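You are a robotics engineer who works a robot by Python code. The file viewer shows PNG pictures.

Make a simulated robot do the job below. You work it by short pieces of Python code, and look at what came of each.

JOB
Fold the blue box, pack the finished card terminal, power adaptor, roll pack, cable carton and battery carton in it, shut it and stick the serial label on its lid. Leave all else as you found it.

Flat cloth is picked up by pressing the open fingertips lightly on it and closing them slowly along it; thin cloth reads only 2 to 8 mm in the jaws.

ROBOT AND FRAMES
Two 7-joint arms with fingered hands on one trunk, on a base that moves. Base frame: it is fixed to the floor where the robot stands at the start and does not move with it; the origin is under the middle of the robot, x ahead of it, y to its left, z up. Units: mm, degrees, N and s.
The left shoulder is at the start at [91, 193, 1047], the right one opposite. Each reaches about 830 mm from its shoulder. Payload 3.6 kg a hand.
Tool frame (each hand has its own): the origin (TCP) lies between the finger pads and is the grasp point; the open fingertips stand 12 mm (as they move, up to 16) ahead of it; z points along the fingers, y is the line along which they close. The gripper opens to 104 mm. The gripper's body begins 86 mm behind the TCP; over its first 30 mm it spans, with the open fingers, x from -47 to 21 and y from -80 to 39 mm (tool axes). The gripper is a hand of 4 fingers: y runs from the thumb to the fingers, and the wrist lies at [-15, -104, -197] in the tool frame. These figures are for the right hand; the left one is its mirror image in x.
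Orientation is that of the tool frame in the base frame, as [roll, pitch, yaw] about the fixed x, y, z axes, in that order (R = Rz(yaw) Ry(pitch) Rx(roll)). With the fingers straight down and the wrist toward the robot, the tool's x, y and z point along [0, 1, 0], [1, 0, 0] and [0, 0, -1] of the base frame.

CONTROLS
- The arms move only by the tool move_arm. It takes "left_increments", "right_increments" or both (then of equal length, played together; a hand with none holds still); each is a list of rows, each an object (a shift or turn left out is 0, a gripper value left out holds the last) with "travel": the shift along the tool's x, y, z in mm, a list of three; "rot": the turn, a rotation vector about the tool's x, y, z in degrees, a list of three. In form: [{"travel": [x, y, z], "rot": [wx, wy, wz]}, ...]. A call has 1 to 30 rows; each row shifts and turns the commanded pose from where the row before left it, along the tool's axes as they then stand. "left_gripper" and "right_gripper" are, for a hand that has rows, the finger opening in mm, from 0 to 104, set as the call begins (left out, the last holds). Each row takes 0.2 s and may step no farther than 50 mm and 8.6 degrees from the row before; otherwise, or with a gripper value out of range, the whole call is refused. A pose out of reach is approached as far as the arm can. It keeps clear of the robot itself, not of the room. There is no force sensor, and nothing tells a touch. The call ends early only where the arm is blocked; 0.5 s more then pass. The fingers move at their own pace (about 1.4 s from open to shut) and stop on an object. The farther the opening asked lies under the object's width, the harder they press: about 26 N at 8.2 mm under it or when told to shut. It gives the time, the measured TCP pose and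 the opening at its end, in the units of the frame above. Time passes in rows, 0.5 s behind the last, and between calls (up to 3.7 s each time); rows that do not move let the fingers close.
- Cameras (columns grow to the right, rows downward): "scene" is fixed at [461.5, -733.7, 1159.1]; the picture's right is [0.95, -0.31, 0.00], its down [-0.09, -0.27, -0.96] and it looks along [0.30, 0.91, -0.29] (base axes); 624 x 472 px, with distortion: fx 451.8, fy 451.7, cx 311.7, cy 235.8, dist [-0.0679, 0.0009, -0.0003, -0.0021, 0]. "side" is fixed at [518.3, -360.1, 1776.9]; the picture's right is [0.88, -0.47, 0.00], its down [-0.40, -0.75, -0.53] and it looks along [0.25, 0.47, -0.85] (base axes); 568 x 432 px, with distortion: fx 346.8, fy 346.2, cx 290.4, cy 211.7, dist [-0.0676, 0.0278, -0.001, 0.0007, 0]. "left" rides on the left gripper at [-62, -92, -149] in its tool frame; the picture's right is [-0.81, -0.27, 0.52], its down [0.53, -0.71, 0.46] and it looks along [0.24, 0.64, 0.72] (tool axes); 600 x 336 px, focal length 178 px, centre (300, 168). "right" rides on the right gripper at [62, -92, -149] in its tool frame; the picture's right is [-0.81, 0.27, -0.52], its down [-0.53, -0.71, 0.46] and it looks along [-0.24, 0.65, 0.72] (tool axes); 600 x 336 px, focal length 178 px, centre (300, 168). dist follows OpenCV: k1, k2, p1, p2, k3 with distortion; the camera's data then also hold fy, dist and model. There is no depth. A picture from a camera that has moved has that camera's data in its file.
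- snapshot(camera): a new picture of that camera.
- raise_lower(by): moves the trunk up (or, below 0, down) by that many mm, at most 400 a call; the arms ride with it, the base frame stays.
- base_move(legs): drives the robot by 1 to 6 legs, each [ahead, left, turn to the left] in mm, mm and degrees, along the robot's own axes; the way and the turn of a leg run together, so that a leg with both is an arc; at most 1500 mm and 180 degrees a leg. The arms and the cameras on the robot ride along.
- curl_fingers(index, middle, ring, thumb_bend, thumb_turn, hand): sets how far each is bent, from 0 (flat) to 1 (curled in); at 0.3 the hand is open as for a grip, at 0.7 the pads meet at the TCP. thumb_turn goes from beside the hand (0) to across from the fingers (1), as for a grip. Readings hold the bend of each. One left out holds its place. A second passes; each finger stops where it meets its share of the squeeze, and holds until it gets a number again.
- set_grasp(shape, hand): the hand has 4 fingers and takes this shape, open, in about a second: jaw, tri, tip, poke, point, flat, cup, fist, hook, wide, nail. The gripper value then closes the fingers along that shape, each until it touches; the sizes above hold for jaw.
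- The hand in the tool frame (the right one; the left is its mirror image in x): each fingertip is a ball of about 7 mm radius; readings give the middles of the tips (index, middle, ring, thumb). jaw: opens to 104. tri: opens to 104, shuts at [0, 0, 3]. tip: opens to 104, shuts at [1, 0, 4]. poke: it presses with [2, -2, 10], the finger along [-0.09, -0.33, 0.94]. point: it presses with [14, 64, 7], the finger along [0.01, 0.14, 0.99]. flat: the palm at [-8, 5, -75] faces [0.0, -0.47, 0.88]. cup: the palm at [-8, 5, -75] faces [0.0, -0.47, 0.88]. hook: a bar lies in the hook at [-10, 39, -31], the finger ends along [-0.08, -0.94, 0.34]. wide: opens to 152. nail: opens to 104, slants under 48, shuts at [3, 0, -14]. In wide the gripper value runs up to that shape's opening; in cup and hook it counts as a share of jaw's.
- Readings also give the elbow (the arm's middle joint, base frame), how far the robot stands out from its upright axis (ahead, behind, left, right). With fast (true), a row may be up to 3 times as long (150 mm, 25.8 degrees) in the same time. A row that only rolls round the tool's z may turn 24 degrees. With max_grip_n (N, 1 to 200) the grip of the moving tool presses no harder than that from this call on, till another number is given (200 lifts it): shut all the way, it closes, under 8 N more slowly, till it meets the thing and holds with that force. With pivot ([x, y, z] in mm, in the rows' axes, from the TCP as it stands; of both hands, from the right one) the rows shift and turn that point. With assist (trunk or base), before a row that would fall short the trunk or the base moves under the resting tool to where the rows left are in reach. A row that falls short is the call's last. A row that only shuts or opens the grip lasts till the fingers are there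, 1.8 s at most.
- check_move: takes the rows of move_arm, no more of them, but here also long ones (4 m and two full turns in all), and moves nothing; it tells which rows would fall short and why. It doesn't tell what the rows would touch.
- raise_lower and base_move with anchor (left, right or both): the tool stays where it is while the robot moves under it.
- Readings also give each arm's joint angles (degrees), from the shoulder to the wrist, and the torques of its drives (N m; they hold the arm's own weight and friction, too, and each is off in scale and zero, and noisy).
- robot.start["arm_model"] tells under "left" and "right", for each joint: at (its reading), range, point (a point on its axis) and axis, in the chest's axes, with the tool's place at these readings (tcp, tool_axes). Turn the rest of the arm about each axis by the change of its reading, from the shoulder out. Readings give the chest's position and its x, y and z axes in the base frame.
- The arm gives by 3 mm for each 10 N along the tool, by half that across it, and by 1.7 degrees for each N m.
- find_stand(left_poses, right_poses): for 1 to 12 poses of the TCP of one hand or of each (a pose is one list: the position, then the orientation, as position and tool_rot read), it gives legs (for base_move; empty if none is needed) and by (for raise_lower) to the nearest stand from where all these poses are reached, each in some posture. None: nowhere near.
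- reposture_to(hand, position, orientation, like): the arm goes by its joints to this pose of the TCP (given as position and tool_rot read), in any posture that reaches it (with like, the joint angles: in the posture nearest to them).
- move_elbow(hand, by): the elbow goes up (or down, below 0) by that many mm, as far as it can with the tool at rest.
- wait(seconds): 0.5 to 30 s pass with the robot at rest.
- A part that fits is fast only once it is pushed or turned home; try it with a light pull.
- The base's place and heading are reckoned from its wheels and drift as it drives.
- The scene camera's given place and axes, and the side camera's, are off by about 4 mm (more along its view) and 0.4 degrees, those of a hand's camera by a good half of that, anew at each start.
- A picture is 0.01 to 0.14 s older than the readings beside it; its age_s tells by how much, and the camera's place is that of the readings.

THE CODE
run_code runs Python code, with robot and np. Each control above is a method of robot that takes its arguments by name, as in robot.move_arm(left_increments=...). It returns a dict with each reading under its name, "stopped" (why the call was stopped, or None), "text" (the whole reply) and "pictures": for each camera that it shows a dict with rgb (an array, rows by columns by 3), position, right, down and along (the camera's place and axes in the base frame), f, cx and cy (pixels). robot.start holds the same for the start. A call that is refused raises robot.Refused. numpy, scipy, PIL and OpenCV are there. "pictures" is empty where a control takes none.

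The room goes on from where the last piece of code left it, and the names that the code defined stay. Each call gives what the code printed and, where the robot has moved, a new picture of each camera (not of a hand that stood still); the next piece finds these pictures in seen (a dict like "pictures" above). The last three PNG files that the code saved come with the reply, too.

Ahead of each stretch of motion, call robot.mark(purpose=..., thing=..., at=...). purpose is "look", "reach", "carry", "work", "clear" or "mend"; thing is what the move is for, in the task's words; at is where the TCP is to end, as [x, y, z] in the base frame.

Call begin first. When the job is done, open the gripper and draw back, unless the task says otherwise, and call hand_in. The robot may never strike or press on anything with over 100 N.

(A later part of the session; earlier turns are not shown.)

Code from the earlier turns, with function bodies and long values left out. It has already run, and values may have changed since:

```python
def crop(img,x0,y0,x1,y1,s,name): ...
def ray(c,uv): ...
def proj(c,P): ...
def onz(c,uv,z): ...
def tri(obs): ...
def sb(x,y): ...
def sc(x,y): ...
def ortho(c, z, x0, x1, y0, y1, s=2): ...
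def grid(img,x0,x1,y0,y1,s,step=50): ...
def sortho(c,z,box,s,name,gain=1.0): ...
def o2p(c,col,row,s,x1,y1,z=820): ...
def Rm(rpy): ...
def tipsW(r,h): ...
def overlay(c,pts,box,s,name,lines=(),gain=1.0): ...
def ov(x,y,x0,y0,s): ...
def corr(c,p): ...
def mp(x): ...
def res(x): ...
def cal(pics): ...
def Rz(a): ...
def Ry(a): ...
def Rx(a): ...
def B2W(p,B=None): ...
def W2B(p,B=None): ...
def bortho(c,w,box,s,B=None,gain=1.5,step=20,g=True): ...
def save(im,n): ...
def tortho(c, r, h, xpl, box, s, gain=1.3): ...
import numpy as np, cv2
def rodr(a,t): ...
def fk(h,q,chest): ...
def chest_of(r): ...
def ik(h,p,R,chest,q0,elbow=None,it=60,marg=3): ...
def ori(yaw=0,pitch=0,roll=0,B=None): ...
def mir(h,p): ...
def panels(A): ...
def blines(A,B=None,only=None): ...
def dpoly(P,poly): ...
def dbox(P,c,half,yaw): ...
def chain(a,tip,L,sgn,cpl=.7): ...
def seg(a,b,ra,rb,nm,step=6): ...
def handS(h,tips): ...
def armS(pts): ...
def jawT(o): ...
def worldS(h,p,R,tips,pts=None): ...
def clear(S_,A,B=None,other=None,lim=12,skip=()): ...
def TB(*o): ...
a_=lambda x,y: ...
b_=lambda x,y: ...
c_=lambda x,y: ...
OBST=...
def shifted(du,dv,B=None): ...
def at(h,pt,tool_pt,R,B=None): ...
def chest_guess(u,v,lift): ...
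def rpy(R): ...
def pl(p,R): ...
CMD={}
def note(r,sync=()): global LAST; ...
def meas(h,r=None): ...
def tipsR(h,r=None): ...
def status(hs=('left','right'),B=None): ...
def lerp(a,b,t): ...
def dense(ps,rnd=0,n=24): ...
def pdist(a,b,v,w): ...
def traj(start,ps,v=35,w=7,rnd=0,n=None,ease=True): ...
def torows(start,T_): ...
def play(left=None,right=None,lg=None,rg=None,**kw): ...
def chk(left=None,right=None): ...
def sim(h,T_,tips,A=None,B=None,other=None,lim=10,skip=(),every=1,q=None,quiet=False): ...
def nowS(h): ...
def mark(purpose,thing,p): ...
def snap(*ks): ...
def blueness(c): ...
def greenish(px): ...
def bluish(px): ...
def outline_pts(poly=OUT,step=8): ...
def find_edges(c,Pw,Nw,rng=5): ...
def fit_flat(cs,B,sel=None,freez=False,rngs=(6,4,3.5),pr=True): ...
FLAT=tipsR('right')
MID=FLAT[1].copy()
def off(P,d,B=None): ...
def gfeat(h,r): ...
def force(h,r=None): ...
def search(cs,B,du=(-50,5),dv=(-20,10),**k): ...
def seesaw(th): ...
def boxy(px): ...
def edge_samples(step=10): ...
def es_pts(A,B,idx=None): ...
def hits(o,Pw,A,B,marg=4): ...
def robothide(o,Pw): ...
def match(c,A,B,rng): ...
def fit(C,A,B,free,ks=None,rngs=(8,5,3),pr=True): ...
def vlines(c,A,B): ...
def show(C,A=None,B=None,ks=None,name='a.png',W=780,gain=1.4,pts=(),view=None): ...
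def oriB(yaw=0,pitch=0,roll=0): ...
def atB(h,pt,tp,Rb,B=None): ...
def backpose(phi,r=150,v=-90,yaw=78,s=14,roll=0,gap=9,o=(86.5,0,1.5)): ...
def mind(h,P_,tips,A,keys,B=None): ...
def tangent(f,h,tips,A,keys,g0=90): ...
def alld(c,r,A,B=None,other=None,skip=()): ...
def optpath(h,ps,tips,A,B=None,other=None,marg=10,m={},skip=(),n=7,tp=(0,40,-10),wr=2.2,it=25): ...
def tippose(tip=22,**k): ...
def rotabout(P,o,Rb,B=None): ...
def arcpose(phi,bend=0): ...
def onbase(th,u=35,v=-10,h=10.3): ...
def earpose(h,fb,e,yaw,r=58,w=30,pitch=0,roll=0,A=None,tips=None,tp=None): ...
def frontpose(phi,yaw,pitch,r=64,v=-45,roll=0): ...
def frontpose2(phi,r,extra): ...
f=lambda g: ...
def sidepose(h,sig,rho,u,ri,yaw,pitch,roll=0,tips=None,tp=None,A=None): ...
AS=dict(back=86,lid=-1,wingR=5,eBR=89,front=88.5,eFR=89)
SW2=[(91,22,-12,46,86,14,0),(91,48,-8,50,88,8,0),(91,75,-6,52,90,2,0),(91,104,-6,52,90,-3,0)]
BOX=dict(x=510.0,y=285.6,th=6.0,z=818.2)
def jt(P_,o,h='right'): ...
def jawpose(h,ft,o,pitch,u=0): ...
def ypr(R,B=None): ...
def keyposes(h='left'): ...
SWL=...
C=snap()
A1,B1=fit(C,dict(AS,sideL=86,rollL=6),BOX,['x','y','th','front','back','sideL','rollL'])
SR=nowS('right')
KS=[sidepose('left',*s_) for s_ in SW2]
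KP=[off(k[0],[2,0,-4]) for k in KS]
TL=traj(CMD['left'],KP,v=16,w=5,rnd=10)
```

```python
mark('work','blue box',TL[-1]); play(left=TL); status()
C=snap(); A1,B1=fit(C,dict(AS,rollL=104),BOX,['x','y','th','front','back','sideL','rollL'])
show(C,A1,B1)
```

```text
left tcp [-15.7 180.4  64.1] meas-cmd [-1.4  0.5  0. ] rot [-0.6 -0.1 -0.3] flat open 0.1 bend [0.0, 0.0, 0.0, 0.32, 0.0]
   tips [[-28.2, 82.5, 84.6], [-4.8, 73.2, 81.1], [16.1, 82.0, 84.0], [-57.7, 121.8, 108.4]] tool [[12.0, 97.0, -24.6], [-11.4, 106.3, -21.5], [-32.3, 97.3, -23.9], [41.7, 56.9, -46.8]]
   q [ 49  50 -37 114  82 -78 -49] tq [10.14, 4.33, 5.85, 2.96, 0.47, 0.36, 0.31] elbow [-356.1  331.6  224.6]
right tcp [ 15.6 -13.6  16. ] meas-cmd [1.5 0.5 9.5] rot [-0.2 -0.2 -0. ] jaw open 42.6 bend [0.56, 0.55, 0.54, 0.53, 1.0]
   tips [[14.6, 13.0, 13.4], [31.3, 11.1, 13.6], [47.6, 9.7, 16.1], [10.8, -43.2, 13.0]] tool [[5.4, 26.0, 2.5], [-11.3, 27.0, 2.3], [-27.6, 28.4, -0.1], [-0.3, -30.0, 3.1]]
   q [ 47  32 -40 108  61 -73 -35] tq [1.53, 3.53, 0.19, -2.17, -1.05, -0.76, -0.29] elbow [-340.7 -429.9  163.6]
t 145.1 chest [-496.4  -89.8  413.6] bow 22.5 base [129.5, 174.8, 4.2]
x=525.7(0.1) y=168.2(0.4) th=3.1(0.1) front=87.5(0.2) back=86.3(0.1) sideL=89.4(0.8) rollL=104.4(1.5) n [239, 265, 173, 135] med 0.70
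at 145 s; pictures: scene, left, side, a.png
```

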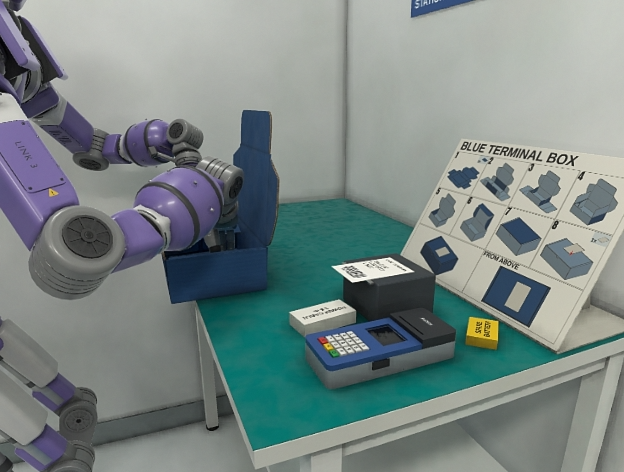

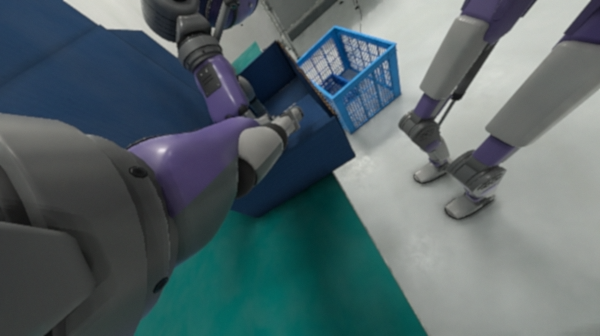

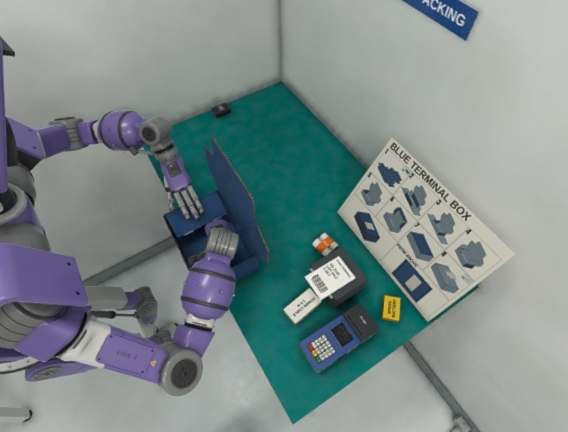

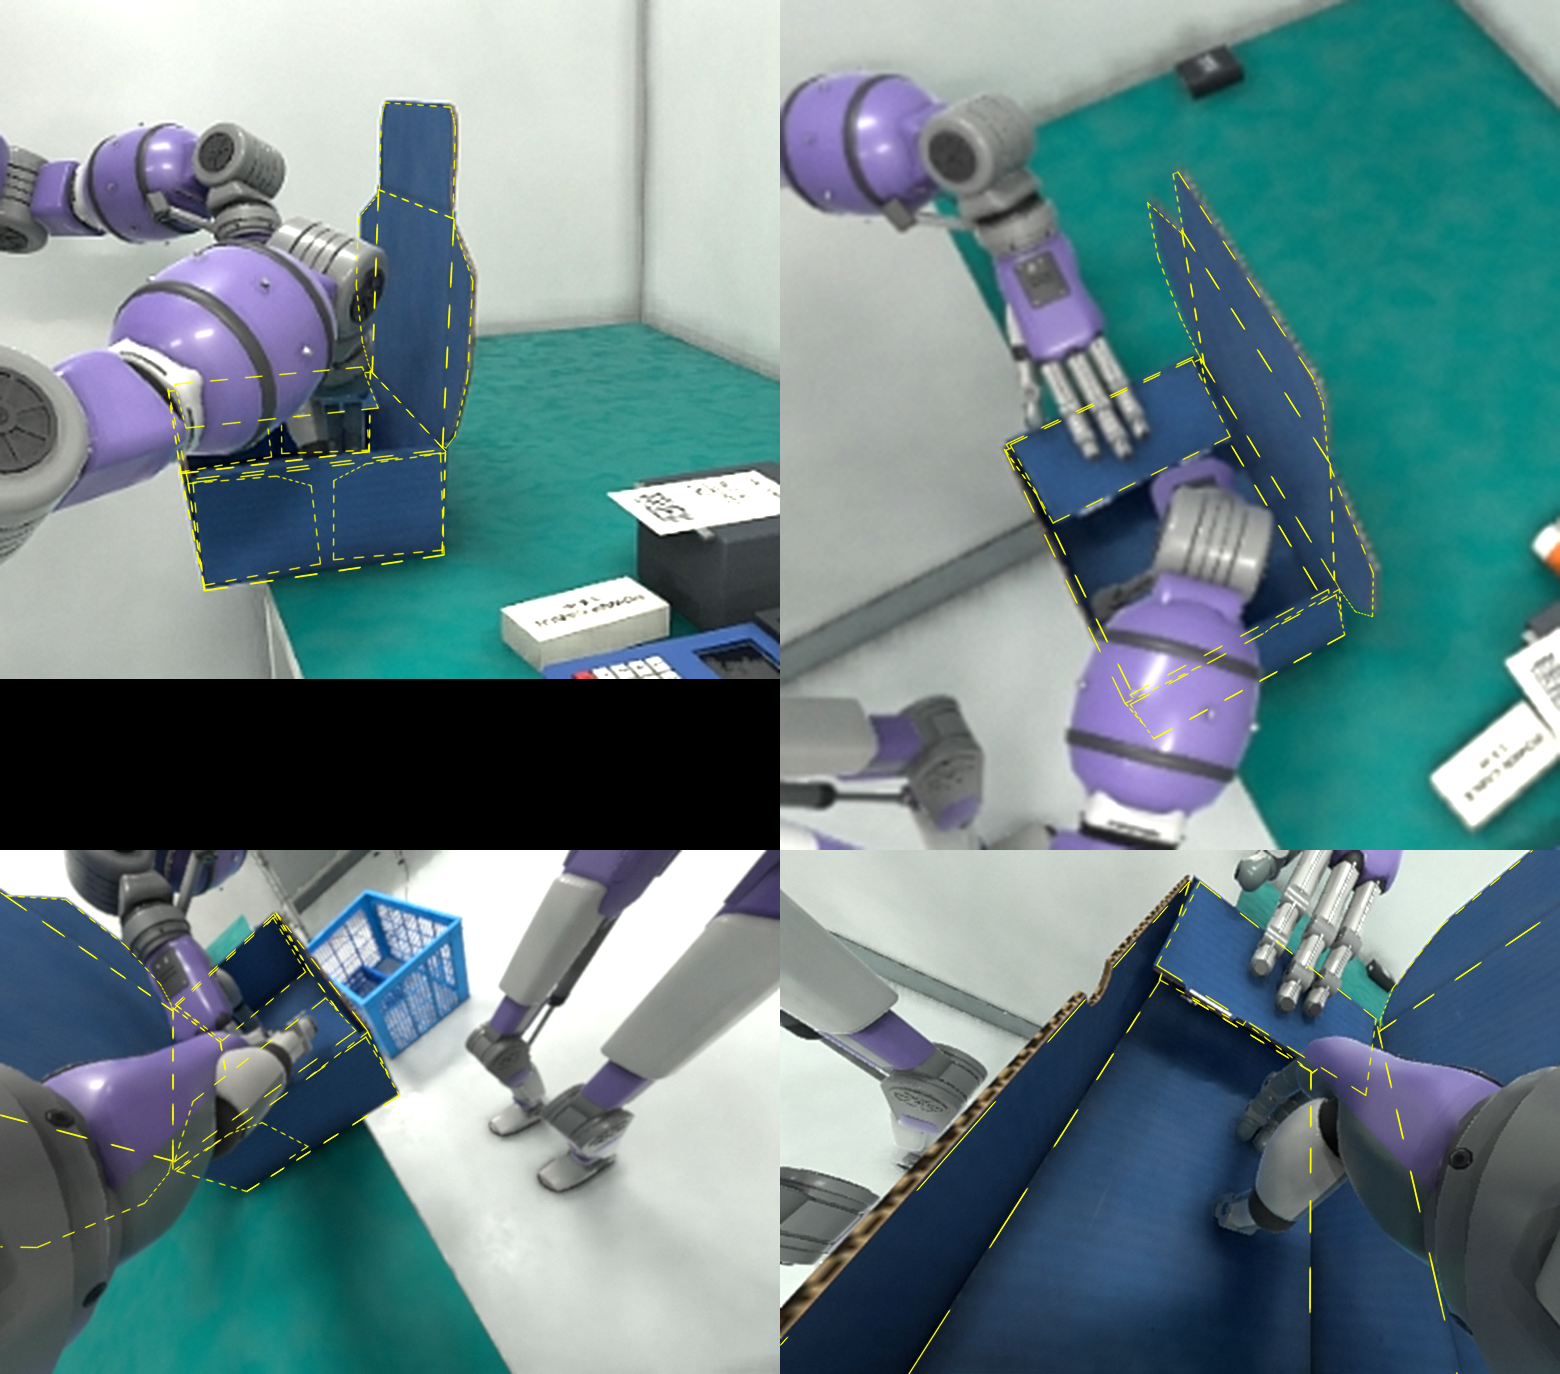

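```python
Pu=at('left',(0,73,110),MID,ori(-90,0))
mark('work','blue box',Pu)
play(left=traj(CMD['left'],[Pu],n=3))
note(robot.set_grasp(shape='jaw',hand='left')); status(('left',))
J1=jawpose('left',(77,89),52,20,u=2); J2=jawpose('left',(77,45),52,6,u=2)
TL=traj(CMD['left'],[J1],n=9)
sim('left',[J1,J2],jawT(52),dict(AS,rollL=130),other=nowS('right'),lim=25,skip=('innerL',))
mark('work','blue box',J1)
play(left=TL,lg=52); status(('left',))
C=snap(); A1,B1=fit(C,dict(AS,rollL=95),BOX,['x','y','th','front','back','sideL','rollL'])
show(C,A1,B1)
```

```text
left tcp [-12.4 178.8  93.3] meas-cmd [-2.1 -0.3  2.1] rot [-0.8 -0.3 -0.4] jaw open 97.4 bend [0.29, 0.23, 0.27, 0.32, 0.9]
   tips [[-18.9, 117.7, 92.2], [-2.0, 107.6, 94.6], [15.2, 115.1, 95.2], [-22.5, 231.6, 88.1]] tool [[6.1, 61.1, 1.9], [-10.9, 71.2, -0.2], [-28.1, 63.6, -0.9], [10.4, -52.8, 4.4]]
   q [ 51  50 -34 115  87 -79 -49] tq [8.49, 7.14, 5.81, 1.07, -0.28, -0.27, 0.22] elbow [-357.   334.1  231.6]
t 147.1 chest [-496.6  -90.2  413.7] bow 22.5 base [129.5, 174.7, 4.2]
0 e0 [ 35  26 -12 109  83 -88 -60] sideL/thumb3:-1 eFL/thumb3:1 eBL/thumb3:11
1 e0 [ 37  23 -18 110  67 -93 -56] sideL/thumb3:2 eFL/thumb3:5 eBL/thumb3:11 other:index1/middle2:11
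left tcp [-10.3 109.1  79.9] meas-cmd [-1.3 -0.2 -1.6] rot [-0.1  0.1  0.2] jaw open 57.1 bend [0.5, 0.49, 0.5, 0.46, 1.0]
   tips [[-15.8, 76.2, 88.0], [0.6, 75.6, 87.7], [18.1, 78.2, 91.5], [-10.4, 143.8, 63.3]] tool [[5.6, 33.7, 3.7], [-10.8, 34.2, 4.2], [-28.3, 33.2, -0.3], [-0.1, -38.3, 3.7]]
   q [ 43  43 -31 110  95 -68 -59] tq [9.57, 4.39, 6.11, 3.38, 0.9, 0.61, 0.27] elbow [-370.2  303.6  189.3]
t 149.4 chest [-496.4  -89.8  413.4] bow 22.5 base [129.5, 174.7, 4.2]
x=525.7(0.1) y=166.1(0.3) th=3.1(0.1) front=87.7(0.2) back=86.7(0.1) sideL=89.7(0.5) rollL=96.4(0.7) n [244, 268, 195, 160] med 0.84
at 149 s; pictures: scene, left, side, a.png
```

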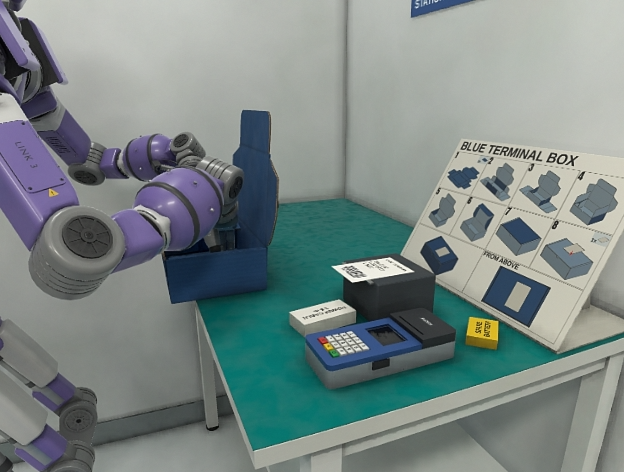

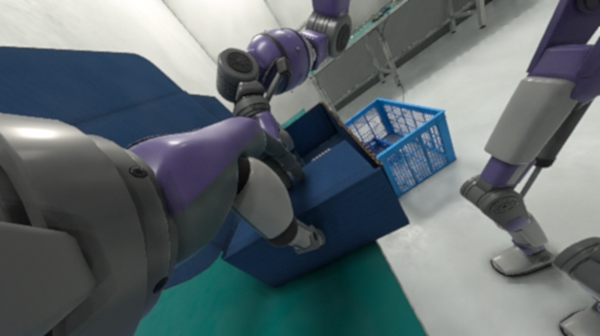

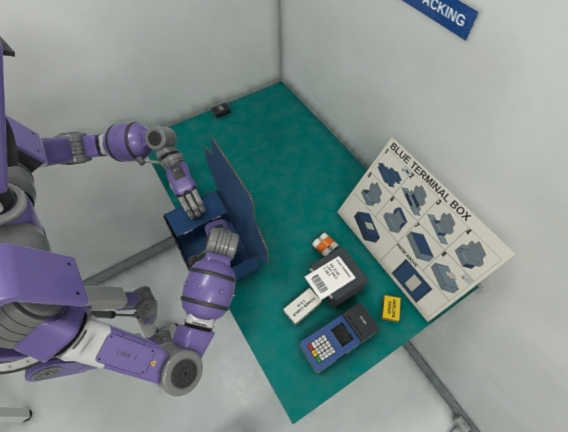

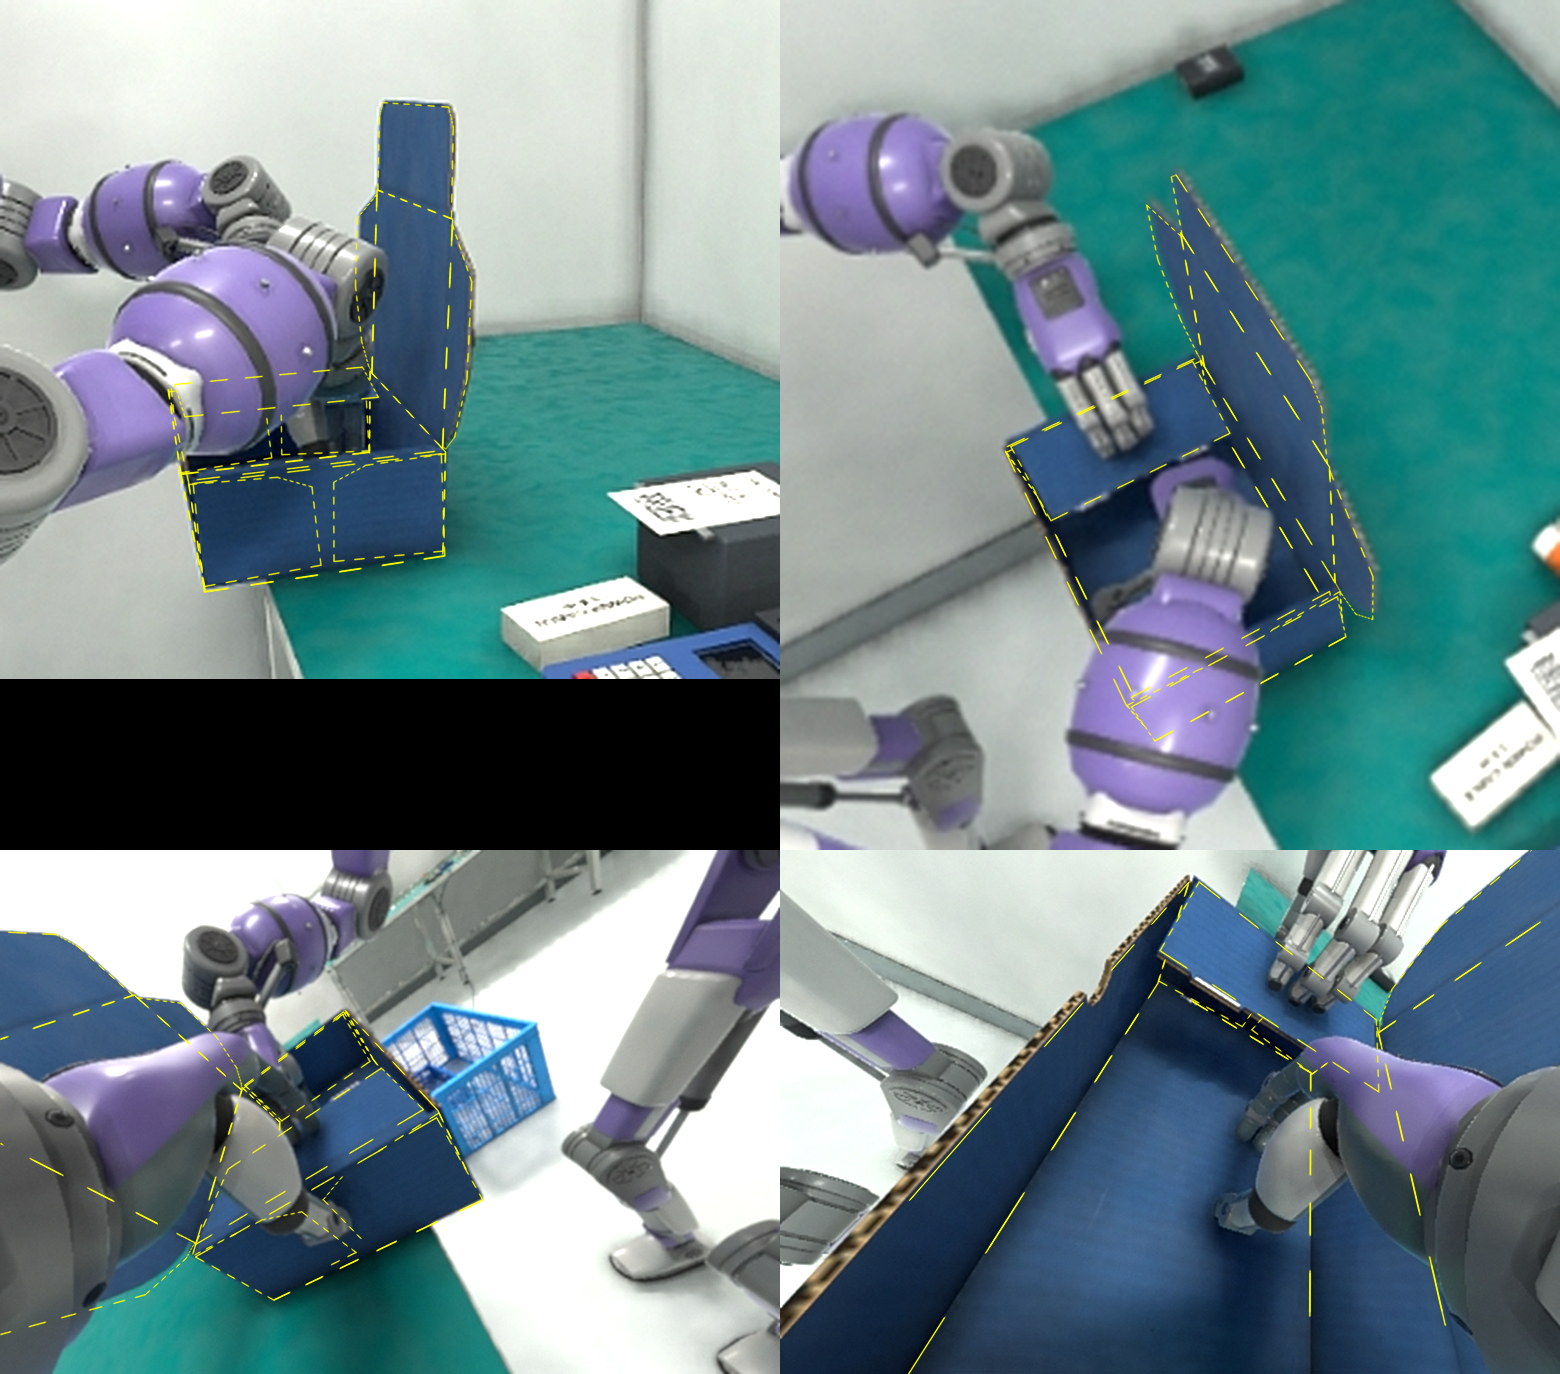

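```python
J3=(B2W([-8,127,19]),ori(-90,0))
TL=traj(CMD['left'],[J2,J3],v=14,w=4,rnd=15); print(len(TL))
mark('work','blue box',J3)
play(left=TL); status(('left',))
J4=off(J3,[0,5,0.5])
play(left=traj(CMD['left'],[J4],n=14,ease=False),lg=0); status(('left',))
C=snap(); A1,B1=fit(C,dict(AS,rollL=175),BOX,['x','y','th','front','back','sideL','rollL'])
show(C,A1,B1)
linesL=[B2W(np.array([[u0,v,3],[u1,v,3]])) for v in (125.5,115,105) for u0,u1 in((28,64),(-64,-28))]
overlay(C['right'],[],(240,20,400,150),7,'b.png',linesL,2.2)
```

```text
7
left tcp [-11.4 127.   19.6] meas-cmd [-3.4  0.   0.6] rot [-0.2 -0.   0.1] jaw open 52.6 bend [0.49, 0.5, 0.5, 0.49, 1.0]
   tips [[-17.1, 93.5, 15.1], [0.5, 94.1, 16.2], [17.0, 93.9, 20.0], [-11.3, 161.3, 16.6]] tool [[5.8, 33.5, 4.6], [-11.8, 32.9, 3.5], [-28.3, 33.2, -0.3], [-0.2, -34.3, 2.9]]
   q [ 48  41 -42 109  75 -73 -49] tq [10.14, 4.24, 5.92, 2.85, 0.37, 0.15, 0.31] elbow [-349.4  290.7  194.2]
t 151.3 chest [-496.3  -90.   413.6] bow 22.5 base [129.5, 174.8, 4.2]
left tcp [ -9.7 134.3  17.1] meas-cmd [-1.7  2.3 -2.4] rot [0.1 0.  0. ] jaw open 24.0 bend [0.57, 0.59, 0.57, 0.75, 1.0]
   tips [[-15.3, 109.3, 14.2], [1.4, 110.4, 14.6], [16.9, 109.2, 18.2], [-10.9, 139.1, 16.3]] tool [[5.6, 25.0, 2.9], [-11.1, 23.9, 2.5], [-26.6, 25.1, -1.1], [1.2, -4.8, 0.8]]
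   q [ 48  42 -42 108  76 -73 -50] tq [11.55, 2.0, 6.87, 5.14, 1.56, 1.12, 0.41] elbow [-351.8  295.1  193.7]
t 156.3 chest [-496.2  -89.6  413.6] bow 22.5 base [129.5, 174.8, 4.2]
x=525.9(0.2) y=167.0(0.3) th=3.0(0.1) front=87.4(0.1) back=86.6(0.1) sideL=84.8(0.5) rollL=174.0(1.3) n [227, 272, 135, 151] med 0.75
at 156 s; pictures: scene, left, side, a.png, b.png
```

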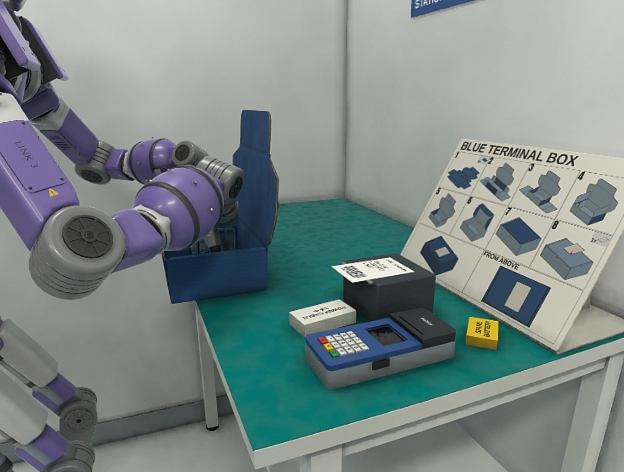

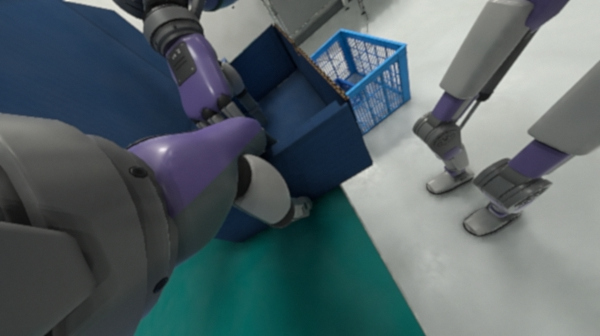

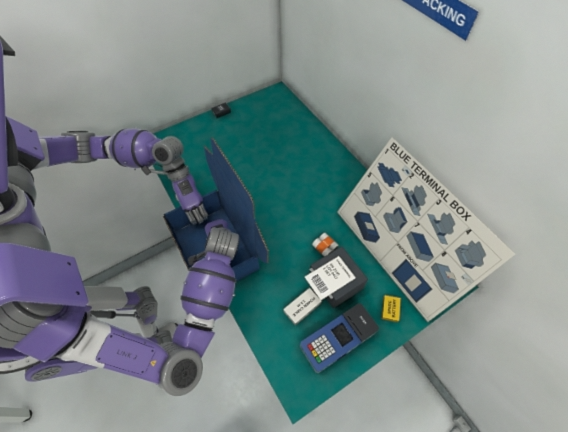

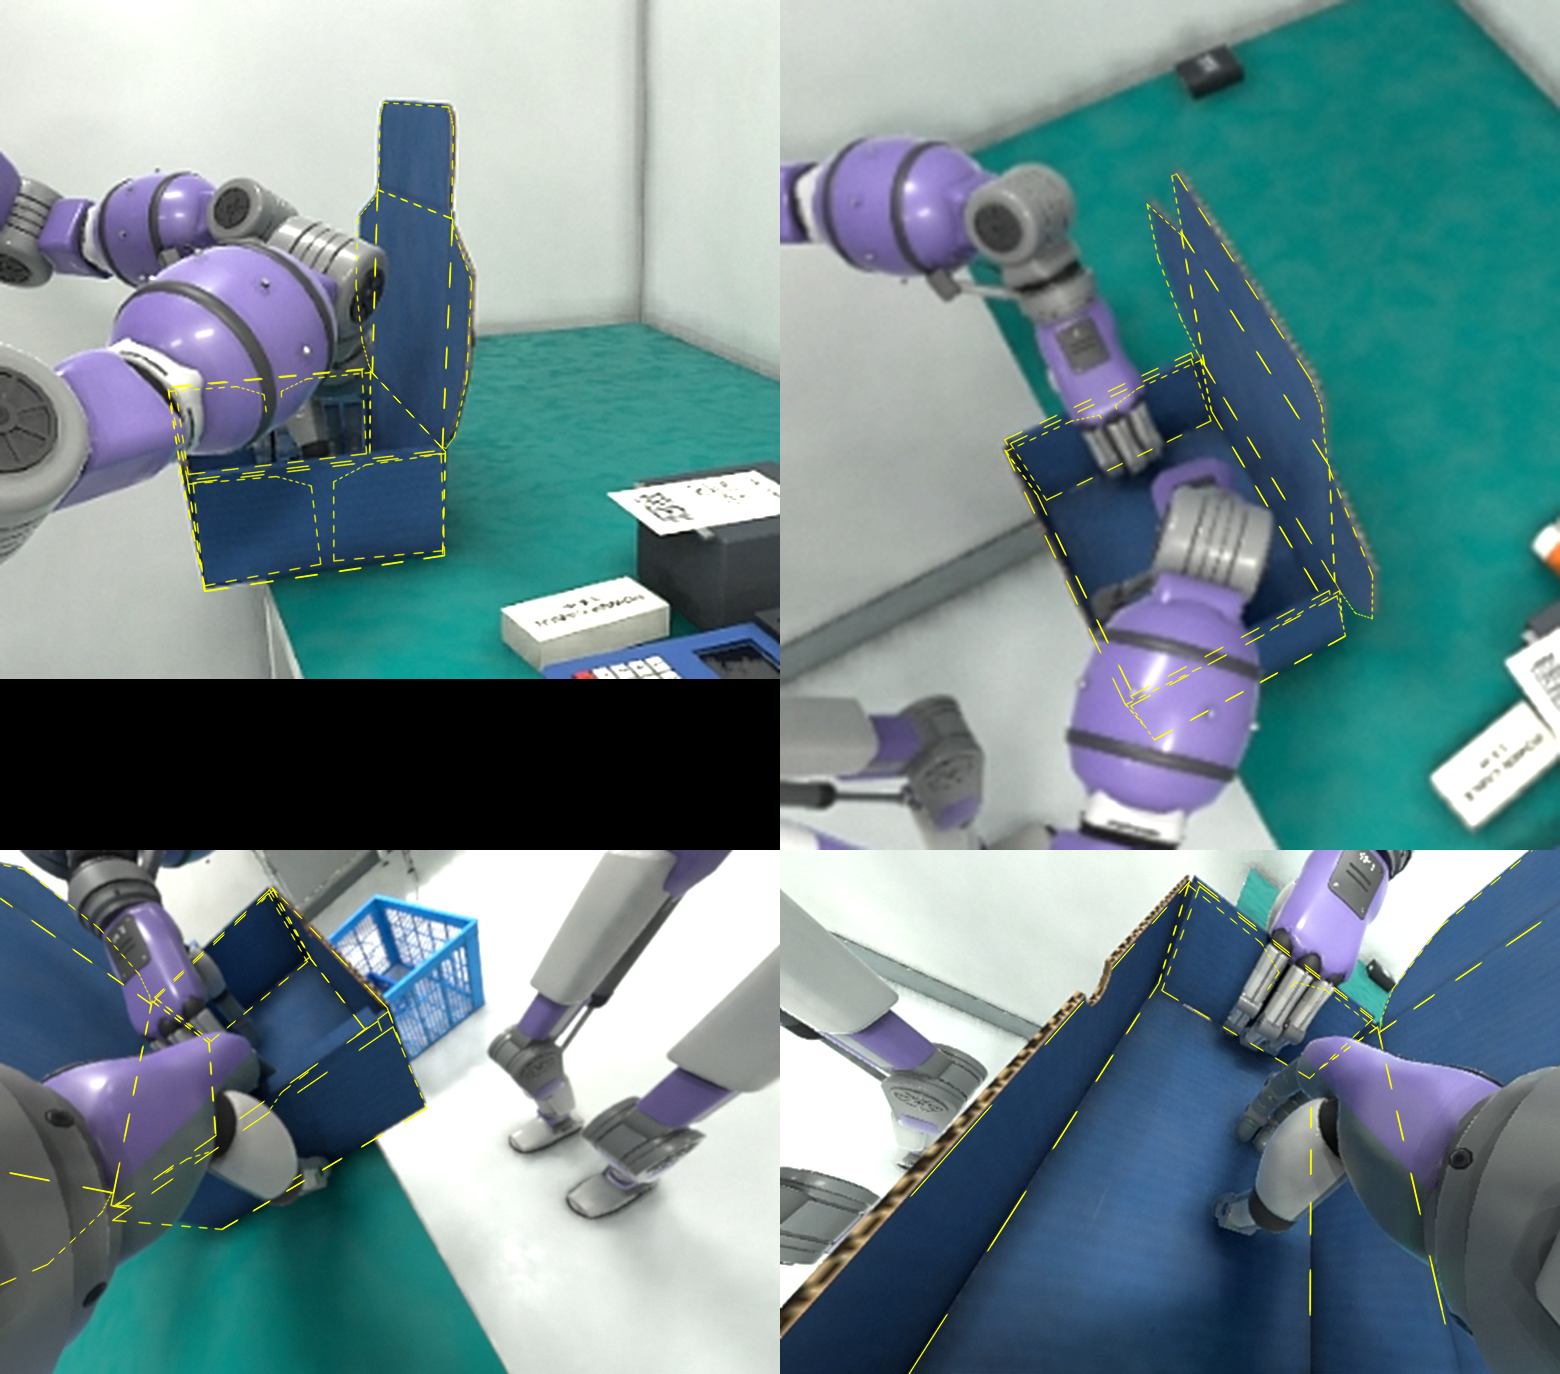

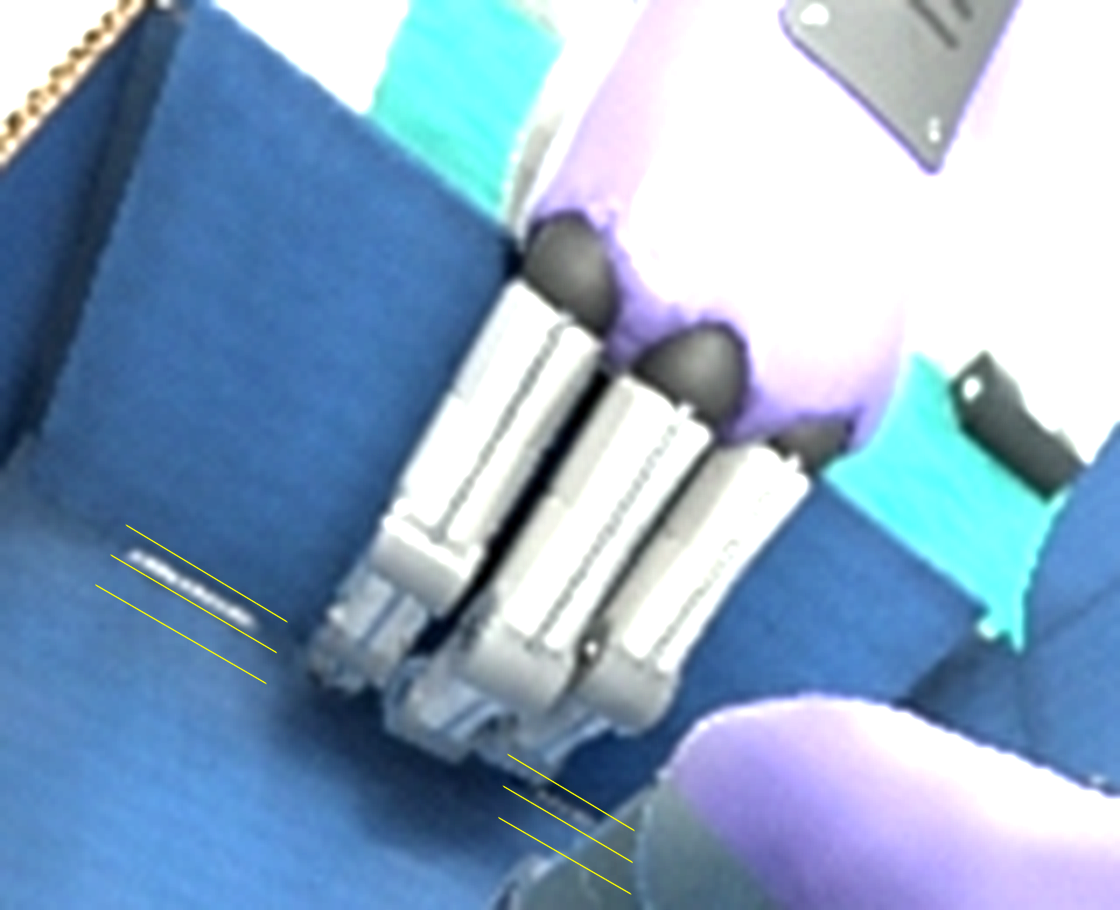

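```python
J5=off(J4,[0,6,0.5])
play(left=traj(CMD['left'],[J5],n=3)+[J5]*2); status()
C=snap('right')
overlay(C['right'],[],(240,20,400,150),7,'b.png',linesL,2.2)
```

```text
left tcp [-10.4 139.1  16.7] meas-cmd [-2.4  1.1 -3.3] rot [-0. -0.  0.] jaw open 17.2 bend [0.6, 0.62, 0.6, 0.75, 1.0]
   tips [[-16.7, 118.1, 14.3], [0.9, 121.1, 13.5], [16.6, 118.1, 18.3], [-12.1, 139.1, 17.1]] tool [[6.3, 21.0, 2.4], [-11.3, 18.0, 3.2], [-27.0, 21.0, -1.6], [1.7, 0.0, -0.4]]
   q [ 48  42 -42 108  76 -73 -51] tq [12.72, 3.3, 7.77, 5.48, 1.28, 1.06, 0.4] elbow [-353.4  299.8  196.4]
right tcp [ 15.7 -13.5  16. ] meas-cmd [1.6 0.6 9.5] rot [-0.2 -0.2 -0. ] jaw open 42.9 bend [0.56, 0.55, 0.54, 0.52, 1.0]
   tips [[14.7, 13.1, 13.4], [31.4, 11.2, 13.6], [47.7, 9.8, 16.1], [10.9, -43.1, 13.0]] tool [[5.4, 26.0, 2.5], [-11.3, 27.0, 2.3], [-27.6, 28.4, -0.1], [-0.3, -30.0, 3.1]]
   q [ 47  32 -40 108  61 -73 -35] tq [1.66, 3.39, -0.27, -1.91, -1.07, -0.58, -0.23] elbow [-341.9 -431.9  167. ]
t 157.5 chest [-496.1  -89.8  413.5] bow 22.5 base [129.5, 174.8, 4.2]
at 158 s; pictures: scene, left, side, b.png
```

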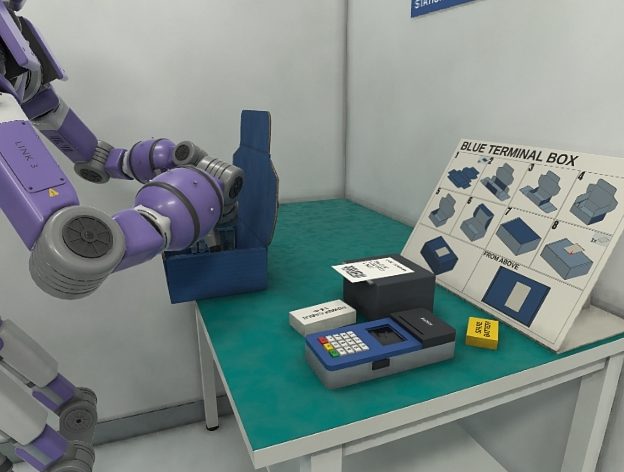

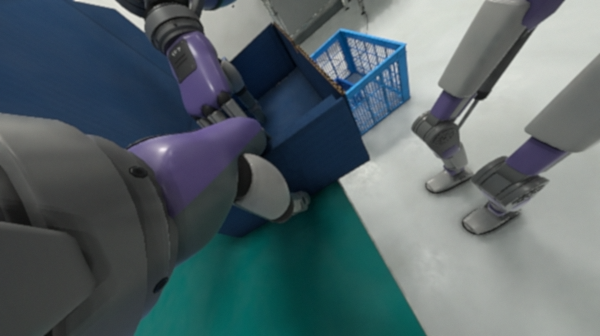

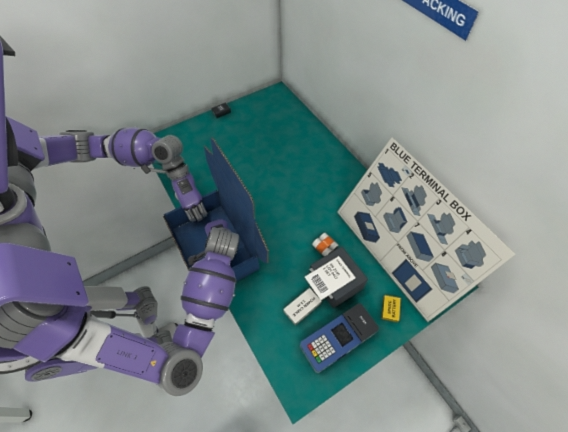

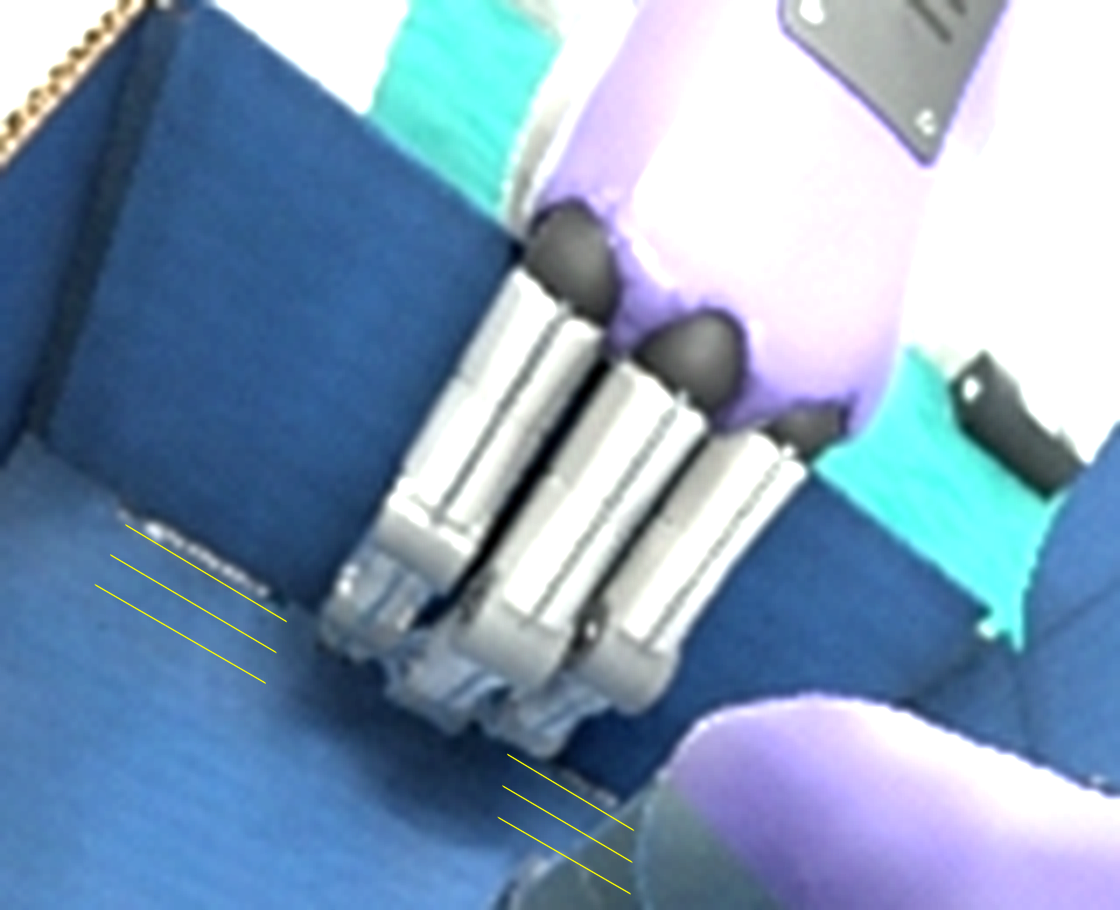

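```python
AS.update(sideL=90,rollL=180,front=87.4,back=86.4); BOX.update(B1)
# average several stills to cut the grain
def avg(k,n=8):
    cs=[snap(k)[k] for i in range(n)]; c=dict(cs[-1]); c['rgb']=np.mean([np.asarray(x['rgb'],float) for x in cs],axis=0).round().astype(np.uint8); return c
CA={k:avg(k) for k in('scene','side')}
crop(CA['scene']['rgb'],280,240,520,400,6,'a.png')
crop(CA['side']['rgb'],270,220,420,385,7,'b.png')
crop(CA['scene']['rgb'],400,130,624,360,6,'c.png')
```

```text
at 158 s; pictures: a.png, b.png, c.png
```

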